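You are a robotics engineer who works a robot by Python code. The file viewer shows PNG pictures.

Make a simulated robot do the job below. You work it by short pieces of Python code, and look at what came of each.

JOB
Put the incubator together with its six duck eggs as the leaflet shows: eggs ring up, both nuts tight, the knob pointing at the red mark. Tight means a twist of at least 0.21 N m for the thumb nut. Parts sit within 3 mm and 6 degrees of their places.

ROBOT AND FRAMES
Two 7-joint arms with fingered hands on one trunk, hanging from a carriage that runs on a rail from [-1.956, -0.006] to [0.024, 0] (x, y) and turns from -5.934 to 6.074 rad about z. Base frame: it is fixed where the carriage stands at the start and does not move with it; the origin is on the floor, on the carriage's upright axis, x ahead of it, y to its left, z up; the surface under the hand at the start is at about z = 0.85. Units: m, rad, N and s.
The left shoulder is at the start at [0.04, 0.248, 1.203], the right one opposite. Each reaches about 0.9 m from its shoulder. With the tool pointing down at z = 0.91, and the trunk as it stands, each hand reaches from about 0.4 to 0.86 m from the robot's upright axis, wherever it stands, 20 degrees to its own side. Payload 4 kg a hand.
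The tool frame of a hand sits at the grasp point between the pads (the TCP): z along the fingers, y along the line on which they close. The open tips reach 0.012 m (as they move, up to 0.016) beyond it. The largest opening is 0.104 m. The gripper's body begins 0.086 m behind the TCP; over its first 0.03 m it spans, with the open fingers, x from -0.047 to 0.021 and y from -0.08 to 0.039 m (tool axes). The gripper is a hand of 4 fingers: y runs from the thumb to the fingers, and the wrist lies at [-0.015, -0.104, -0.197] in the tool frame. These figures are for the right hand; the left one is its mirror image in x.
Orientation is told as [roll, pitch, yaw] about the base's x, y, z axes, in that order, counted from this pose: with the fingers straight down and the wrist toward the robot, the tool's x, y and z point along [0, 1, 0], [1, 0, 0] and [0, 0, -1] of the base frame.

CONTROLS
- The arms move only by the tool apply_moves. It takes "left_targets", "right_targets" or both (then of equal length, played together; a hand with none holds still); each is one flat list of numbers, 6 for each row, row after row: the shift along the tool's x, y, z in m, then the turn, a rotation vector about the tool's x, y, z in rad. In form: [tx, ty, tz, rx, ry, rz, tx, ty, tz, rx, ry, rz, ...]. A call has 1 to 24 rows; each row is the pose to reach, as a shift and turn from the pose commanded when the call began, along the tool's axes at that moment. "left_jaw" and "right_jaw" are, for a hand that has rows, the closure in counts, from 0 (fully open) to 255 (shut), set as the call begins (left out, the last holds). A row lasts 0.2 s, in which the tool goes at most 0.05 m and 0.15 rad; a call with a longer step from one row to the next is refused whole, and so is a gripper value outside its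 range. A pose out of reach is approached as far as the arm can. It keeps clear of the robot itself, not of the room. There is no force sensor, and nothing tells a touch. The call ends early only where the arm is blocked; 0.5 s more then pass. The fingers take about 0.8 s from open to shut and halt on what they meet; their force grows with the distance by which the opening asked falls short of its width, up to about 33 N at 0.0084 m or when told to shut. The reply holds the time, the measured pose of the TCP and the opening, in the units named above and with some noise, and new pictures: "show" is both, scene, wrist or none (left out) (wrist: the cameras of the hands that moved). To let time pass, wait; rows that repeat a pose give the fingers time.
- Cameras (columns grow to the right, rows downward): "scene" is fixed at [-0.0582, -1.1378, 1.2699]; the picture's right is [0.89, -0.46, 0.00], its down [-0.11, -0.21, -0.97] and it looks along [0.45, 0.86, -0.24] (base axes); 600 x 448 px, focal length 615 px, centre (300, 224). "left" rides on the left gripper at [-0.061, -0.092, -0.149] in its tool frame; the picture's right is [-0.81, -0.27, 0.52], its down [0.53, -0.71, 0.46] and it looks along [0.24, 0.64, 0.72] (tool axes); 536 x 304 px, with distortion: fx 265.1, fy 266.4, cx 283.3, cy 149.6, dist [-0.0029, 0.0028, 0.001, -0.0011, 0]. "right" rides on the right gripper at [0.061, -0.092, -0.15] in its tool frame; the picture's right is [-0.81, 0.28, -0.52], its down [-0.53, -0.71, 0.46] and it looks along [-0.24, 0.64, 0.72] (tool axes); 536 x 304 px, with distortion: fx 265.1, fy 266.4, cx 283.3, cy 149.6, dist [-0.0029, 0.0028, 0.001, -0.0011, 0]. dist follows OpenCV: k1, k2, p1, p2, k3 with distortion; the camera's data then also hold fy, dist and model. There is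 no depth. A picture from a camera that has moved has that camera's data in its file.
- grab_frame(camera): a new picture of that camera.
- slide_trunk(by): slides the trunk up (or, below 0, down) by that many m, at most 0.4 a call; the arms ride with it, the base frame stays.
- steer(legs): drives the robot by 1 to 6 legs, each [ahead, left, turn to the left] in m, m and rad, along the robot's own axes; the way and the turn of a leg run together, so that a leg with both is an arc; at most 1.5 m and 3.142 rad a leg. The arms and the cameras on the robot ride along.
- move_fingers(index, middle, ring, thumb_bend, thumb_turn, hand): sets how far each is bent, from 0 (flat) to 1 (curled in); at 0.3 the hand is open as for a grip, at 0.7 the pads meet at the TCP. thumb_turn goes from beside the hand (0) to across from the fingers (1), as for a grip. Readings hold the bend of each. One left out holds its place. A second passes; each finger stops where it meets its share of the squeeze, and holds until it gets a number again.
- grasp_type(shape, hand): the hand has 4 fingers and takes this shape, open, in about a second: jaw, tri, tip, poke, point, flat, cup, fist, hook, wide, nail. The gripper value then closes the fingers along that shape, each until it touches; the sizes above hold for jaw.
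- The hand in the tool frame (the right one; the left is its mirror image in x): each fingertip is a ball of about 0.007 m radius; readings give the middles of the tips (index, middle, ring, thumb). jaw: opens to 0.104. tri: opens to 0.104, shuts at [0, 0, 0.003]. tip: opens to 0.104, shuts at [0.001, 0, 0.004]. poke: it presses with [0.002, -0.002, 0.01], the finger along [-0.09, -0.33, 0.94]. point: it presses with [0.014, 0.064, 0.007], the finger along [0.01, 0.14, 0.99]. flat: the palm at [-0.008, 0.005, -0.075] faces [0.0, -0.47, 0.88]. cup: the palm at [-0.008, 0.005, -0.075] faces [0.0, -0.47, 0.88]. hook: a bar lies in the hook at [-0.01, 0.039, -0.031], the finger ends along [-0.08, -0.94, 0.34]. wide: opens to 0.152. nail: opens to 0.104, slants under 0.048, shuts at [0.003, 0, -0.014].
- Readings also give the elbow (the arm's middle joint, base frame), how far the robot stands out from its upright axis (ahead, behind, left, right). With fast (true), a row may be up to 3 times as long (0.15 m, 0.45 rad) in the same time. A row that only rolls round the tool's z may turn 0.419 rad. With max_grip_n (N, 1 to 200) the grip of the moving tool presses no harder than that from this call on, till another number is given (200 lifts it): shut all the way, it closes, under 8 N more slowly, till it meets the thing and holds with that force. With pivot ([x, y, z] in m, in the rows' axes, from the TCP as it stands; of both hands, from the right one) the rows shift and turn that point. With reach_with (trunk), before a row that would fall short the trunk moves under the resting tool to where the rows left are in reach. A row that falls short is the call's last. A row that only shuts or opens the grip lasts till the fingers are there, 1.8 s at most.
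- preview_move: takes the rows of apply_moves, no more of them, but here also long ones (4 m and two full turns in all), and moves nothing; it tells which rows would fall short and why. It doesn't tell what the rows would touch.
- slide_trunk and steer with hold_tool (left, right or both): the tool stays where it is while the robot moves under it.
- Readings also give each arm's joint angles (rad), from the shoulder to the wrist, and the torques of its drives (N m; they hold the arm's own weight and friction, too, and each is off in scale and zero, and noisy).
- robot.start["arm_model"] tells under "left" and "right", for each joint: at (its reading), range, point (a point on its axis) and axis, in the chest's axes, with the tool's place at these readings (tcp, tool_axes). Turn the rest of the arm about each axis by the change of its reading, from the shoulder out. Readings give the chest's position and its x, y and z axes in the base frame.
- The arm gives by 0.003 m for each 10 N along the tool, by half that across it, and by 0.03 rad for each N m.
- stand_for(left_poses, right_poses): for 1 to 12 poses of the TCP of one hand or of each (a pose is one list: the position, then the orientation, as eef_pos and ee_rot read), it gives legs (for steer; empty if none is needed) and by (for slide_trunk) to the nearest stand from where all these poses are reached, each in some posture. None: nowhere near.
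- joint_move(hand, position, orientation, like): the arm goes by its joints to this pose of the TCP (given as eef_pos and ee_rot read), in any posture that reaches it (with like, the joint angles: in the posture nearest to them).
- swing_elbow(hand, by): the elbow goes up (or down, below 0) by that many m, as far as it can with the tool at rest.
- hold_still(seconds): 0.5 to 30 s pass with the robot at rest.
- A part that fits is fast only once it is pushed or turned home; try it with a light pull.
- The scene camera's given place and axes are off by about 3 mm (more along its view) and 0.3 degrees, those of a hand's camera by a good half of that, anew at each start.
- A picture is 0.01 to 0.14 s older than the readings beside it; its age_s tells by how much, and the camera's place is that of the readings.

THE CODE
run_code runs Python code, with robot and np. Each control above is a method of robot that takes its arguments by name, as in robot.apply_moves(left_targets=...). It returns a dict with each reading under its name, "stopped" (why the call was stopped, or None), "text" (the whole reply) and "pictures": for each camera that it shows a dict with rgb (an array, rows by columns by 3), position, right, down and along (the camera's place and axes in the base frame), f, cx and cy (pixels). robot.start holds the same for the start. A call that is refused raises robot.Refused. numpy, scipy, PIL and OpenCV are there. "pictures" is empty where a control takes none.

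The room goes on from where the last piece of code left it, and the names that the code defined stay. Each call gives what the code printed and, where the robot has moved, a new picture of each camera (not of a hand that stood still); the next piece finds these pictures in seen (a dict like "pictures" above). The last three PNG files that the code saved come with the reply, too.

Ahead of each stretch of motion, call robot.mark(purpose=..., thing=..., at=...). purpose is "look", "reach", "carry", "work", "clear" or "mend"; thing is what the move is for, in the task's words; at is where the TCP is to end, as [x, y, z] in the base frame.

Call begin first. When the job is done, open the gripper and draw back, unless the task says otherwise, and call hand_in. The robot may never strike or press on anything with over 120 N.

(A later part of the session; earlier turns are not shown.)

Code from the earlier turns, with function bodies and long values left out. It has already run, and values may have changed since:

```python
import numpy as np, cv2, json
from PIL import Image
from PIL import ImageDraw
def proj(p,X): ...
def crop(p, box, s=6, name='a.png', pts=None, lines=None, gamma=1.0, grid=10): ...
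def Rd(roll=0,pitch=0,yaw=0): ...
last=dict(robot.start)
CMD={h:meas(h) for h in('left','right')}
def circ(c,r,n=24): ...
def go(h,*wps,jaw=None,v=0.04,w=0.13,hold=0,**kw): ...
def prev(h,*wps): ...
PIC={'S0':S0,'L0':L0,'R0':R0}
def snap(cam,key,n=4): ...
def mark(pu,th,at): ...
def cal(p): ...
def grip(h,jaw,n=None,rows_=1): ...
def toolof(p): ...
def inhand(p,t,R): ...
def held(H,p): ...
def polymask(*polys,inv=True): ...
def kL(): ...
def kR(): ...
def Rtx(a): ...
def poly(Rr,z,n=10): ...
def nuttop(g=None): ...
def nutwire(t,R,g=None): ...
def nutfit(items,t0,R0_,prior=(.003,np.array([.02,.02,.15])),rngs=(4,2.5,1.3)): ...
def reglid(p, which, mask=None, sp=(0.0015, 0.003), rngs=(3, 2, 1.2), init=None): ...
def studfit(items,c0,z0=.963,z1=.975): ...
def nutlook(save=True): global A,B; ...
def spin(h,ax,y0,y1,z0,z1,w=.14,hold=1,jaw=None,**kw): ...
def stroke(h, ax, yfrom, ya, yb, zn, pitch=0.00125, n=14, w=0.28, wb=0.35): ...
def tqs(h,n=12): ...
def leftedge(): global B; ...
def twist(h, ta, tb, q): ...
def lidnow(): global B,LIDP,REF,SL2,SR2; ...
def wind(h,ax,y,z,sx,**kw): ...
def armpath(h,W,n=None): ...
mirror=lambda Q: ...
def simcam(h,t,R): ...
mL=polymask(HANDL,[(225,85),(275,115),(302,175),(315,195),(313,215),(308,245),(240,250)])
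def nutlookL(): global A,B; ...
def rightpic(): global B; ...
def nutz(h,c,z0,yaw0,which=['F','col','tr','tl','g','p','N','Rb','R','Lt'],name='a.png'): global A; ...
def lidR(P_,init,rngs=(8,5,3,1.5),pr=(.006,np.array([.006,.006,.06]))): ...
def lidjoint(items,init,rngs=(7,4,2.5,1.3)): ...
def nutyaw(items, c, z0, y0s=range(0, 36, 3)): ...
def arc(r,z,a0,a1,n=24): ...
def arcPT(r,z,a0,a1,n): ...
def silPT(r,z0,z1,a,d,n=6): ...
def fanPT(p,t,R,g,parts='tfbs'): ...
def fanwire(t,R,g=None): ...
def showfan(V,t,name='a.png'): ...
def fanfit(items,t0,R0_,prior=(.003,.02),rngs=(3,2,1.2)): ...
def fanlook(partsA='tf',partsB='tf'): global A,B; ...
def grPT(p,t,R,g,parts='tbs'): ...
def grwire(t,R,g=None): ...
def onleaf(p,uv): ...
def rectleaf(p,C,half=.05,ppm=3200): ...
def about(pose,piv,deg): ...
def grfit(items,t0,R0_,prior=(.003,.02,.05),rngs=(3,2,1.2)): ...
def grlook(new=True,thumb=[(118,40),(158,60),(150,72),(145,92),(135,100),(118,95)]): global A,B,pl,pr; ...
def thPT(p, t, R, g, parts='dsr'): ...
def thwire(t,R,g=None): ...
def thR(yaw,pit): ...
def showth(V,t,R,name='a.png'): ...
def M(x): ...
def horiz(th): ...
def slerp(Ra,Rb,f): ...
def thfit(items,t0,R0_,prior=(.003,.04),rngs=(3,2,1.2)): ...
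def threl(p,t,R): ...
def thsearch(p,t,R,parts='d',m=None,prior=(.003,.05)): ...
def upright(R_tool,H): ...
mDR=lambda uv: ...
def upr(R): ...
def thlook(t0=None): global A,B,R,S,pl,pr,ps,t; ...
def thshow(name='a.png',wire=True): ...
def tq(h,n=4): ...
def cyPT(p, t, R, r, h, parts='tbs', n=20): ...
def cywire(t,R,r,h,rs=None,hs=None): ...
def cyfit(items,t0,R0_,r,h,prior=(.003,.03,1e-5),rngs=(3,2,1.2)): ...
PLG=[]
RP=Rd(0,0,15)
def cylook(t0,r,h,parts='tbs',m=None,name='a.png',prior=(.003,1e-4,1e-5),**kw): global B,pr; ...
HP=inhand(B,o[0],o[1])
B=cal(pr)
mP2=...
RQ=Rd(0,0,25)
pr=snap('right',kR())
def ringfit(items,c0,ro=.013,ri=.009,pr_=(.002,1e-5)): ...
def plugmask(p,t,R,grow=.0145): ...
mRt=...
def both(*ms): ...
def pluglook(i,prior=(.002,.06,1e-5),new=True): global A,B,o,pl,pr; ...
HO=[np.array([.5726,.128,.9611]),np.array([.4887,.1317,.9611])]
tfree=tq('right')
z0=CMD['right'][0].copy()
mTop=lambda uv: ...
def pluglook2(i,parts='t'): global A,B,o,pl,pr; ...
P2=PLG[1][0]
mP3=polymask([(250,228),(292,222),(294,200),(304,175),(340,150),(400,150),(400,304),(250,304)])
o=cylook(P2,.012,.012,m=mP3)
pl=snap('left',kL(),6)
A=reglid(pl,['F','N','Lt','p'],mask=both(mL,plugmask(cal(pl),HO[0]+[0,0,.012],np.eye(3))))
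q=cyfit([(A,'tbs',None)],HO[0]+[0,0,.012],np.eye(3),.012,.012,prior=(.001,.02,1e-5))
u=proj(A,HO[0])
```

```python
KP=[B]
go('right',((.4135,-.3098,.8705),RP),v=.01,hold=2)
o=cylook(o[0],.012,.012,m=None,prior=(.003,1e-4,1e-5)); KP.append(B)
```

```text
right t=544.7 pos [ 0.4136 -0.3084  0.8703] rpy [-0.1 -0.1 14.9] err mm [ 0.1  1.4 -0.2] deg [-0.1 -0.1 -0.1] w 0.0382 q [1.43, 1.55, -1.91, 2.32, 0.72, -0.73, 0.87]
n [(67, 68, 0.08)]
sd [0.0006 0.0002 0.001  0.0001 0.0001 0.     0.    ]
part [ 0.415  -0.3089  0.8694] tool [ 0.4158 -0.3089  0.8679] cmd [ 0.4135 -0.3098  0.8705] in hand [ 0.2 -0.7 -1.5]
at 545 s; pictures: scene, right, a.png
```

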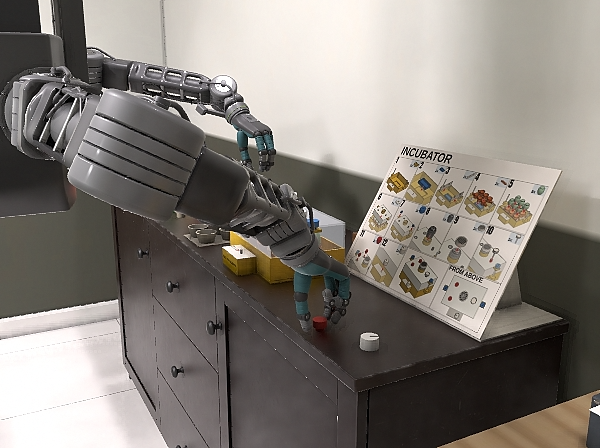

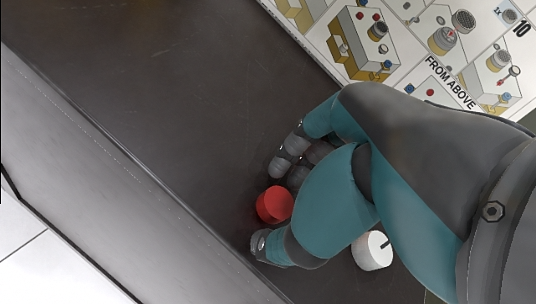

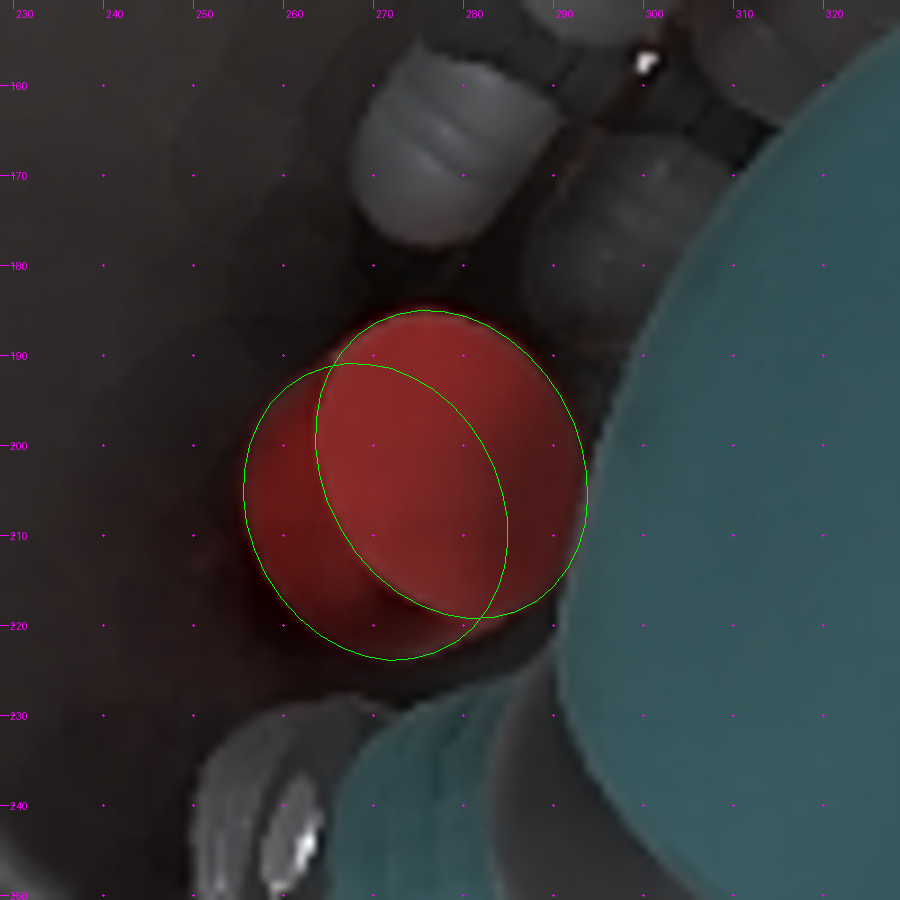

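```python
h2=HO[1]+[-.0013,-.0008,.031]
W=[(CMD['right'][0]+[0,0,.04],RP),((.42,-.2,1.0),Rd(0,0,18)),((.44,-.06,1.045),Rd(0,0,21)),((.475,.10,1.045),RQ),(h2+[0,0,.022],RQ),(h2,RQ)]
r=prev('right',*W); assert 'every row is in reach' in r['text']
grip('right',255,16)
assert .012<last['right_width']<.021
mark('carry','plug',HO[1]+[0,0,.014])
go('right',*W[:-1],v=.04,quiet=True); go('right',W[-1],v=.012,hold=2)
HP=(np.array([.0006,-.0003,-.0003]),HP[1])
pluglook(1)
```

```text
every row is in reach
right fingertips at the last pose, as now bent (base frame): [[0.508, 0.15, 0.988], [0.515, 0.134, 0.988], [0.491, 0.105, 1.047], [0.462, 0.119, 0.989]]
right t=546.0 pos [ 0.4136 -0.3086  0.8705] rpy [-0.1 -0.1 14.8] err mm [0.1 1.2 0. ] deg [-0.1 -0.1 -0.2] w 0.0161 q [1.43, 1.55, -1.91, 2.32, 0.72, -0.73, 0.87]
tips [[0.0082, 0.0137, 0.0042], [-0.0086, 0.0133, 0.0038], [-0.0252, -0.0077, -0.0572], [-0.0004, -0.0165, 0.0028]] [0.65, 0.65, 0.97, 0.62, 1.0]
right t=550.6 pos [0.4858 0.1292 0.9912] rpy [-0.1 -0.1 25.2] err mm [-1.6 -1.7 -0.9] deg [-0.  -0.1  0.2] w 0.0148 q [1.69, 0.18, -1.73, 1.75, 1.03, -1.18, 1.3]
n [(145, 154, 0.11)]
sd [0.0007 0.0007 0.0005 0.0021 0.0018 0.002 ]
reg [ 1.6 -0.6  1.7 -0.1 -1.3  0. ]
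n [(30, 30, 0.15)]
sd [0.0007 0.0006 0.0012 0.0025 0.0027 0.0026]
reg [-0.2  0.6 -0.9  0.2 -0.6 -0.8]
held [-1.4 -1.3 31.2] [0.039 0.033 0.999]
n [(56, 68, 0.25), (16, 18, 0.16)]
sd [0.0002 0.0003 0.0003 0.0197 0.03   0.     0.    ]
top-hole [-1.2 -2.9 31.3] axis [0.004 0.011 1.   ] stem end [-1.3 -3.1 11.3]
at 551 s; pictures: scene, right, a.png
```

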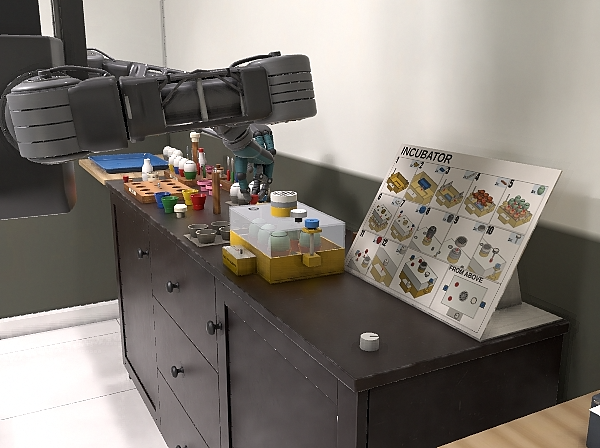

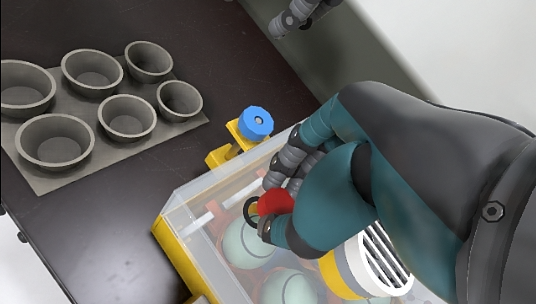

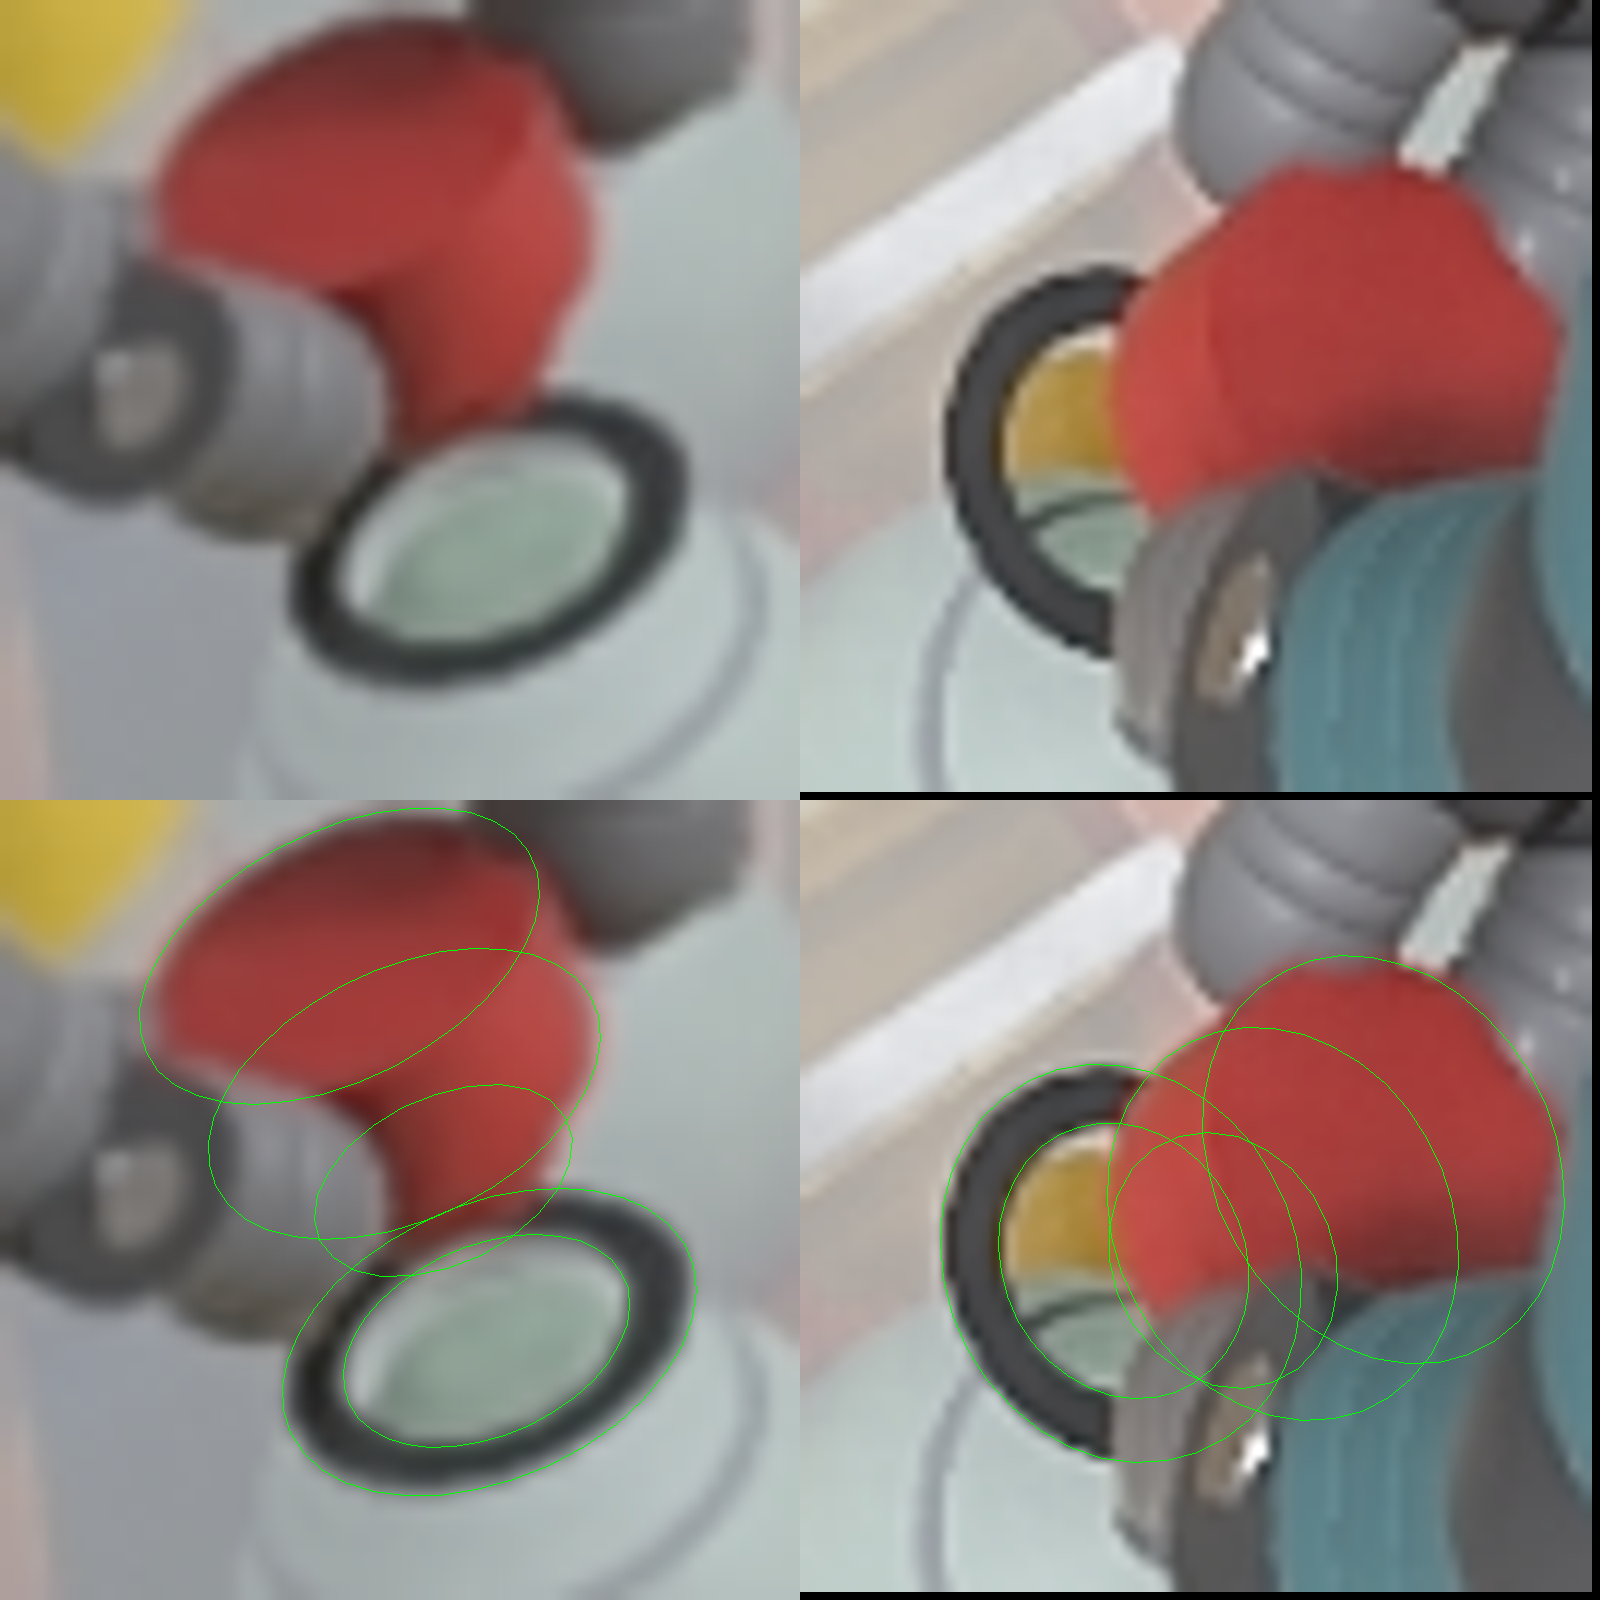

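```python
HP=inhand(B,o[0],o[1])
go('right',(CMD['right'][0]+[.0009,.002,-.008],None),v=.003,hold=1)
pluglook(1)
```

```text
right t=551.8 pos [0.4884 0.1337 0.9842] rpy [-0.1  0.1 25.2] err mm [0.1 0.8 0.1] deg [-0.1  0.   0.2] w 0.0148 q [1.68, 0.17, -1.74, 1.74, 1.02, -1.17, 1.3]
n [(142, 151, 0.1)]
sd [0.0007 0.0006 0.0005 0.0021 0.0018 0.002 ]
reg [ 1.6 -0.6  1.7 -0.2 -1.1 -0.1]
n [(24, 24, 0.11)]
sd [0.0006 0.0006 0.0013 0.0026 0.0028 0.0027]
reg [-0.8  1.2 -0.6 -1.  -0.6  0.1]
held [ 0.7  0.1 22.7] [0.004 0.011 1.   ]
n [(57, 68, 0.13), (15, 15, 0.18)]
sd [0.0002 0.0003 0.0003 0.0199 0.0266 0.     0.    ]
top-hole [ 0.5  0.1 23.2] axis [-0.004  0.006  1.   ] stem end [ 0.5 -0.   3.2]
at 552 s; pictures: scene, right, a.png
```

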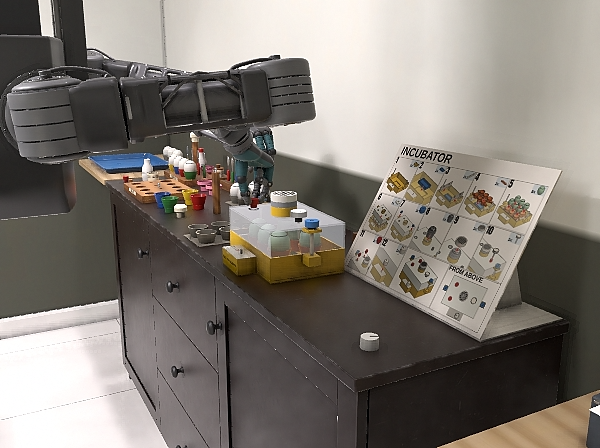

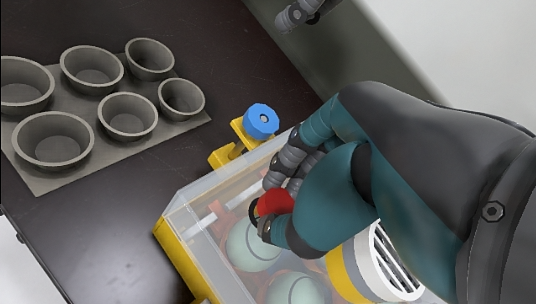

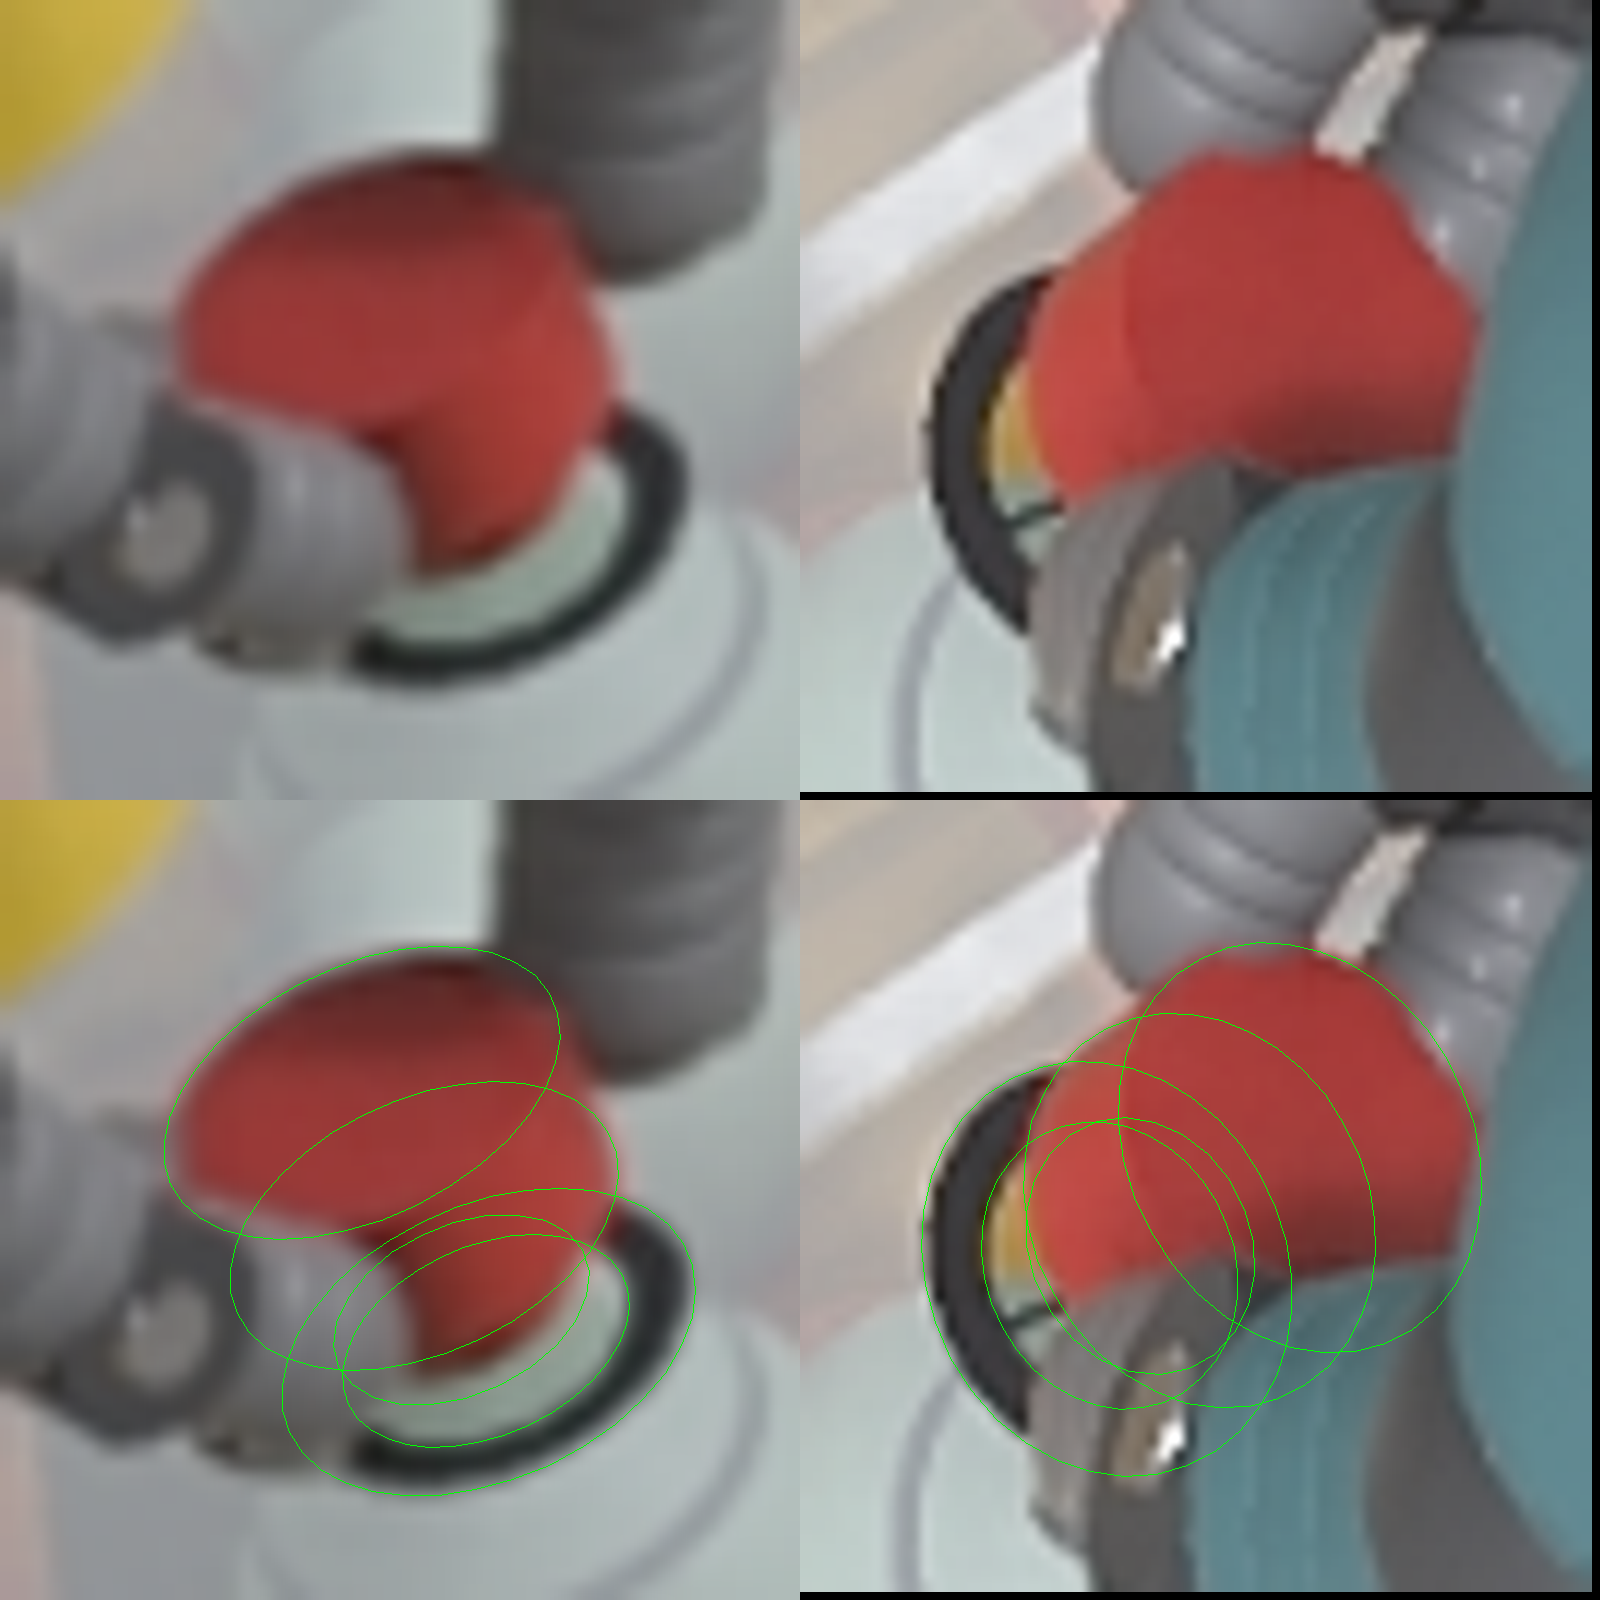

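```python
tfree=tq('right'); z0=CMD['right'][0]+[-.0002,0,-.008]
go('right',(z0,None),v=.0025)
w=twist('right',tq('right'),tfree,last['right_joint angles'])
if w[2]>-4:
    tfree=tq('right'); mark('work','plug',z0-[0,0,.003])
    go('right',(z0+[0,0,-.0115],None),v=.002,hold=1)
    twist('right',tq('right'),tfree,last['right_joint angles']); print(last['right_fingertips'])
pluglook2(1)
```

```text
right t=553.1 pos [0.4874 0.1314 0.9772] rpy [-0.1 -0.1 25.2] err mm [-0.7 -1.5  1.1] deg [-0.  -0.1  0.2] w 0.0148 q [1.66, 0.17, -1.74, 1.74, 1.0, -1.17, 1.31]
wrench by the hand [-1.11 -0.8   0.29  0.   -0.02 -0.01] sd [0.56 0.56 0.76 0.08 0.07 0.06]
right t=555.1 pos [0.4892 0.1337 0.9739] rpy [ 0.2  0.  25. ] err mm [1.1 0.8 9.3] deg [0.2 0.1 0. ] w 0.0149 q [1.66, 0.16, -1.76, 1.73, 1.01, -1.15, 1.31]
wrench by the hand [  3.9    3.84 -16.17   0.01  -0.01   0.06] sd [0.56 0.57 0.76 0.08 0.07 0.06]
[[0.0094, 0.0121, 0.004], [-0.0092, 0.013, 0.0041], [-0.0251, -0.0035, -0.0659], [0.0, -0.0183, 0.0028]]
n [(129, 137, 0.11)]
sd [0.0007 0.0007 0.0005 0.0021 0.002  0.0021]
reg [ 0.5 -0.1  1.6 -1.5 -3.  -2. ]
n [(16, 16, 0.1)]
sd [0.0013 0.0009 0.0015 0.0027 0.0029 0.0027]
reg [-0.  -0.1 -0.   0.6 -0.3 -0.6]
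held [ 1.2  0.8 10.5] [0.009 0.008 1.   ]
n [(34, 40, 0.26), (12, 12, 0.11)]
sd [0.0002 0.0003 0.0004 0.0163 0.017  0.     0.    ]
top-hole [-0.   0.2 11.7] axis [ 0.004 -0.002  1.   ]
at 555 s; pictures: scene, right, a.png
```

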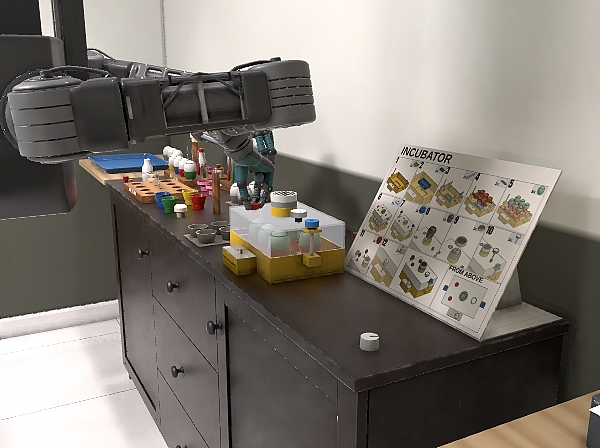

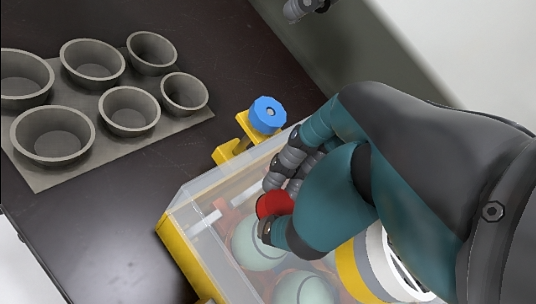

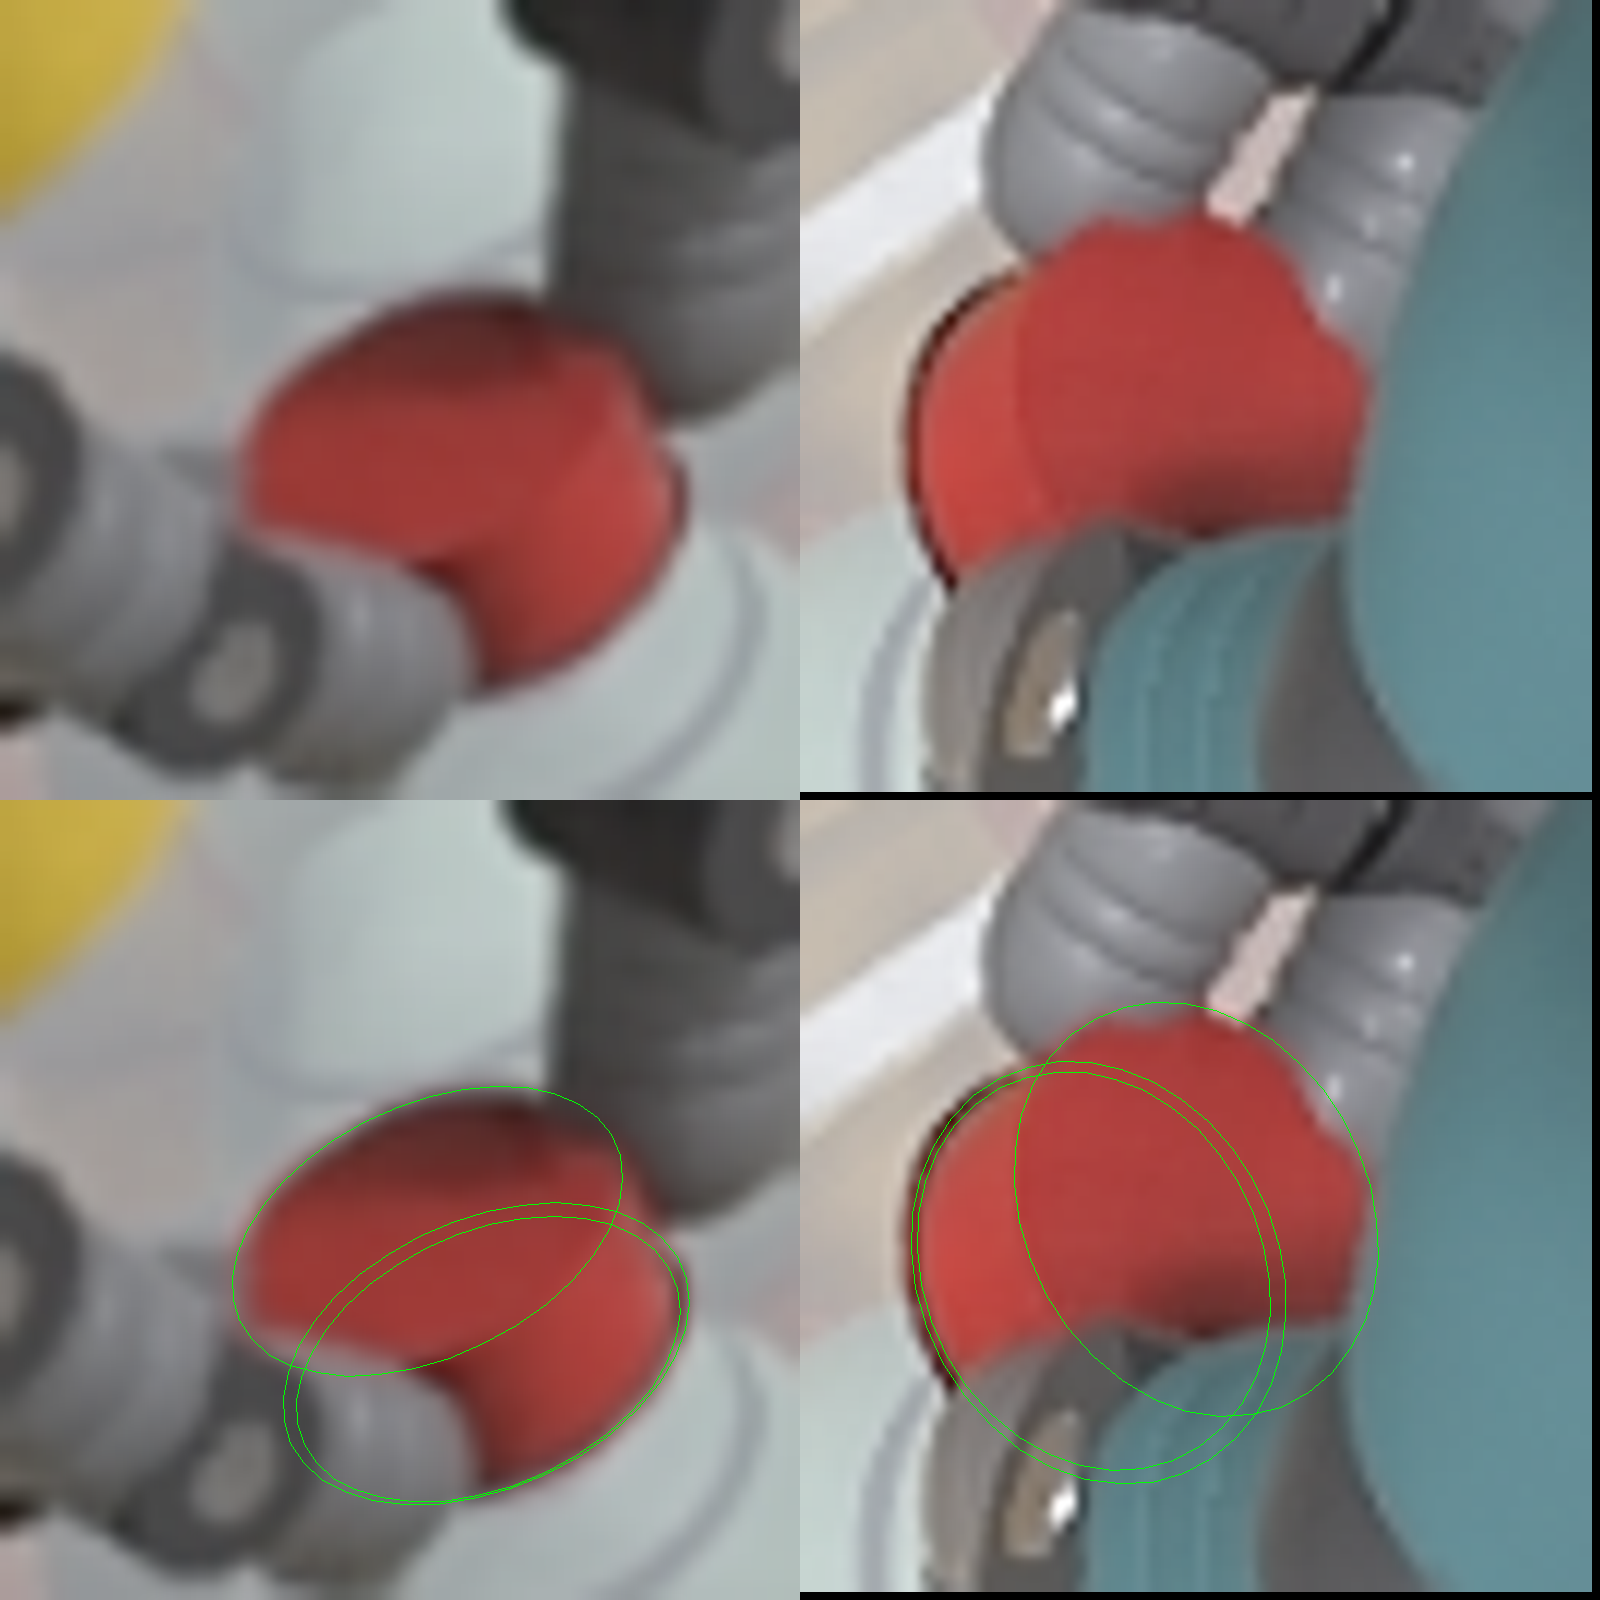

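```python
go('right',(z0+[0,0,.0002],None),v=.003,hold=2)
twist('right',tq('right'),tfree,last['right_joint angles']); print(last['right_fingertips'])
pluglook2(1)
```

```text
right t=556.6 pos [0.4868 0.1321 0.9762] rpy [-0.1 -0.2 25. ] err mm [-1.3 -0.8 -0.1] deg [ 0.  -0.2  0. ] w 0.0146 q [1.67, 0.16, -1.75, 1.74, 1.0, -1.16, 1.31]
wrench by the hand [-0.61 -0.46  1.25 -0.02  0.03  0.01] sd [0.56 0.57 0.76 0.08 0.07 0.06]
[[0.0095, 0.0129, 0.0042], [-0.0092, 0.013, 0.0041], [-0.0251, -0.0035, -0.0659], [-0.0004, -0.0164, 0.0026]]
n [(128, 137, 0.13)]
sd [0.0007 0.0007 0.0005 0.0021 0.002  0.0021]
reg [ 1.3  0.4  2.4 -2.2 -1.9 -0.9]
n [(16, 16, 0.1)]
sd [0.0013 0.0009 0.0015 0.0027 0.0029 0.0027]
reg [ 0.3  0.6  0.   0.   0.  -0.7]
held [-0.9  0.1 14.8] [0.004 0.011 1.   ]
n [(34, 40, 0.12), (11, 12, 0.12)]
sd [0.0002 0.0003 0.0004 0.0157 0.0167 0.     0.    ]
top-hole [-0.5  0.1 14.4] axis [ 0.005 -0.003  1.   ]
at 557 s; pictures: scene, a.png
```

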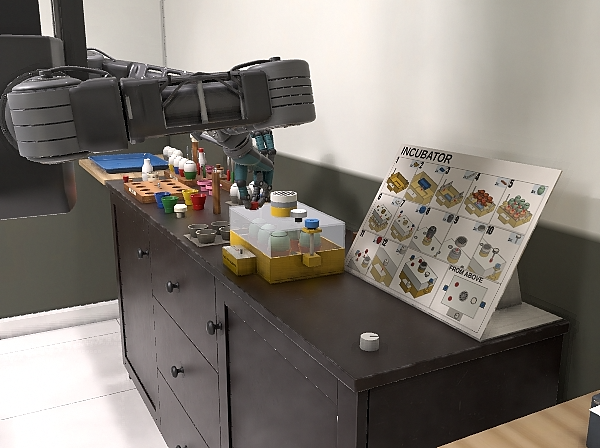

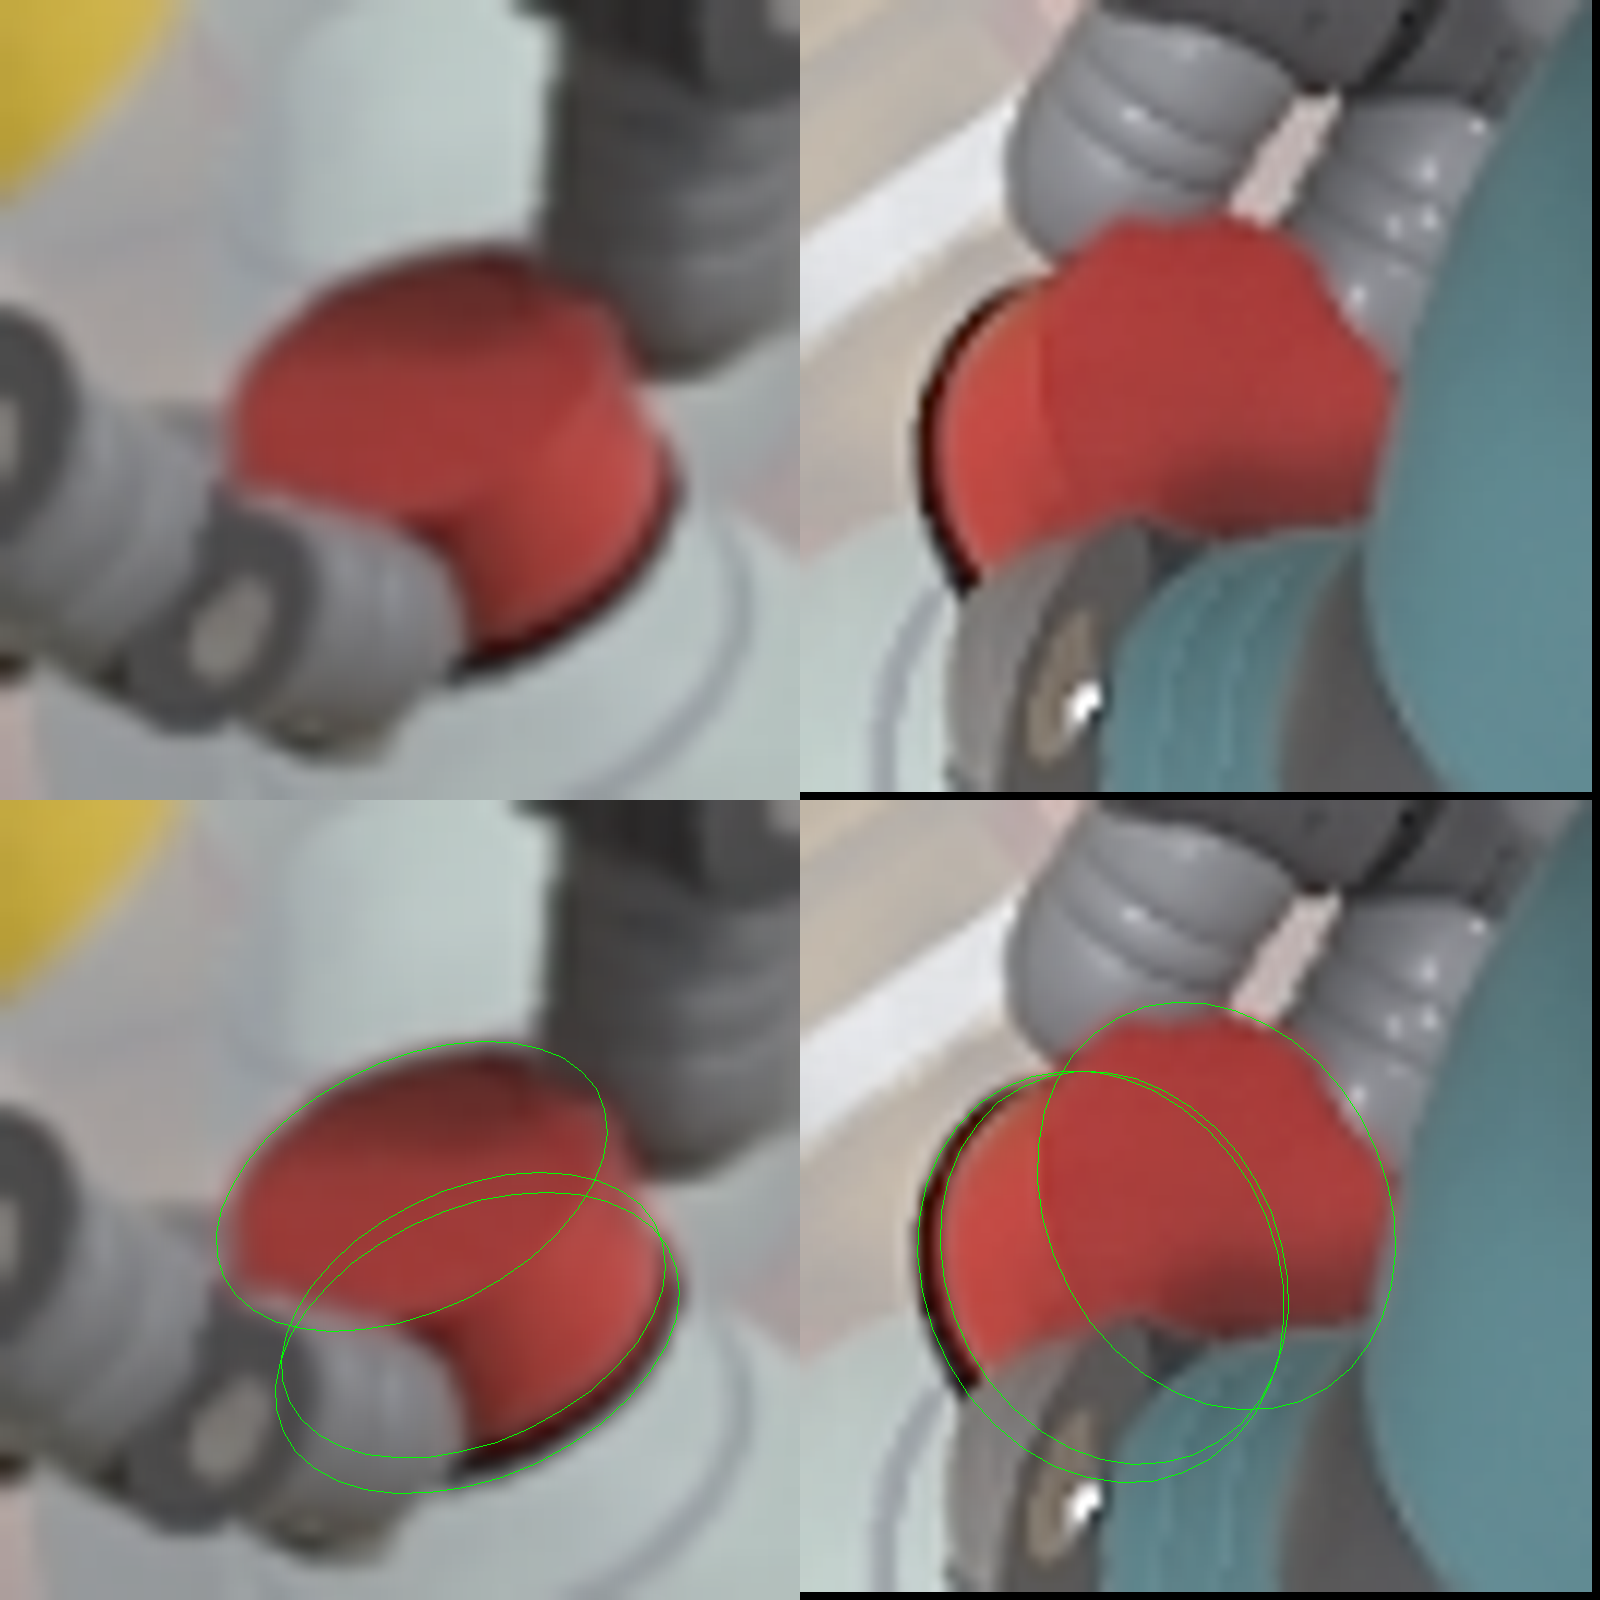

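```python
ks=[k for k in PIC if k.startswith('R') and k[1:].isdigit()]; ks=sorted(ks,key=lambda k:int(k[1:]))[-11:]
im=Image.new('RGB',(1920,1440)); 
for i,k in enumerate(ks):
    p=PIC[k]; print(i,k,np.round(p['cmd'][0],4),np.round(p['tcp'][0],4),np.round(toolof(cal(p))[0],4))
    c=crop(p,(245,172,305,232),8,None,grid=10,gamma=.7); ImageDraw.Draw(c).text((200,20),k,fill=(255,255,0)); im.paste(c,((i%4)*480,(i//4)*480))
im.save('a.png')
```

```text
0 R152 [0.5711 0.1269 0.9926] [0.5714 0.1263 0.9932] [0.572  0.1267 0.9918]
1 R153 [0.5711 0.1269 0.9926] [0.5714 0.1263 0.9932] [0.572  0.1267 0.9918]
2 R154 [0.5712 0.1276 0.9771] [0.571  0.126  0.9782] [0.5731 0.128  0.9768]
3 R155 [0.5712 0.1276 0.9661] [0.5722 0.1287 0.9741] [0.5738 0.129  0.972 ]
4 R156 [0.5712 0.1276 0.9766] [0.5709 0.1278 0.9763] [0.5731 0.1282 0.9734]
5 R157 [ 0.4142 -0.3107  0.9   ] [ 0.4144 -0.3129  0.8999] [ 0.4155 -0.3123  0.8977]
6 R158 [ 0.4135 -0.3098  0.8705] [ 0.4136 -0.3084  0.8703] [ 0.4158 -0.3089  0.8679]
7 R159 [0.4874 0.1309 0.9921] [0.4858 0.1292 0.9912] [0.4888 0.1303 0.9918]
8 R160 [0.4883 0.1329 0.9841] [0.4884 0.1337 0.9842] [0.4913 0.1334 0.9841]
9 R161 [0.4881 0.1329 0.9646] [0.4892 0.1337 0.9739] [0.4901 0.1335 0.9712]
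10 R162 [0.4881 0.1329 0.9763] [0.4868 0.1321 0.9762] [0.4882 0.1336 0.9757]
at 557 s; pictures: a.png
```

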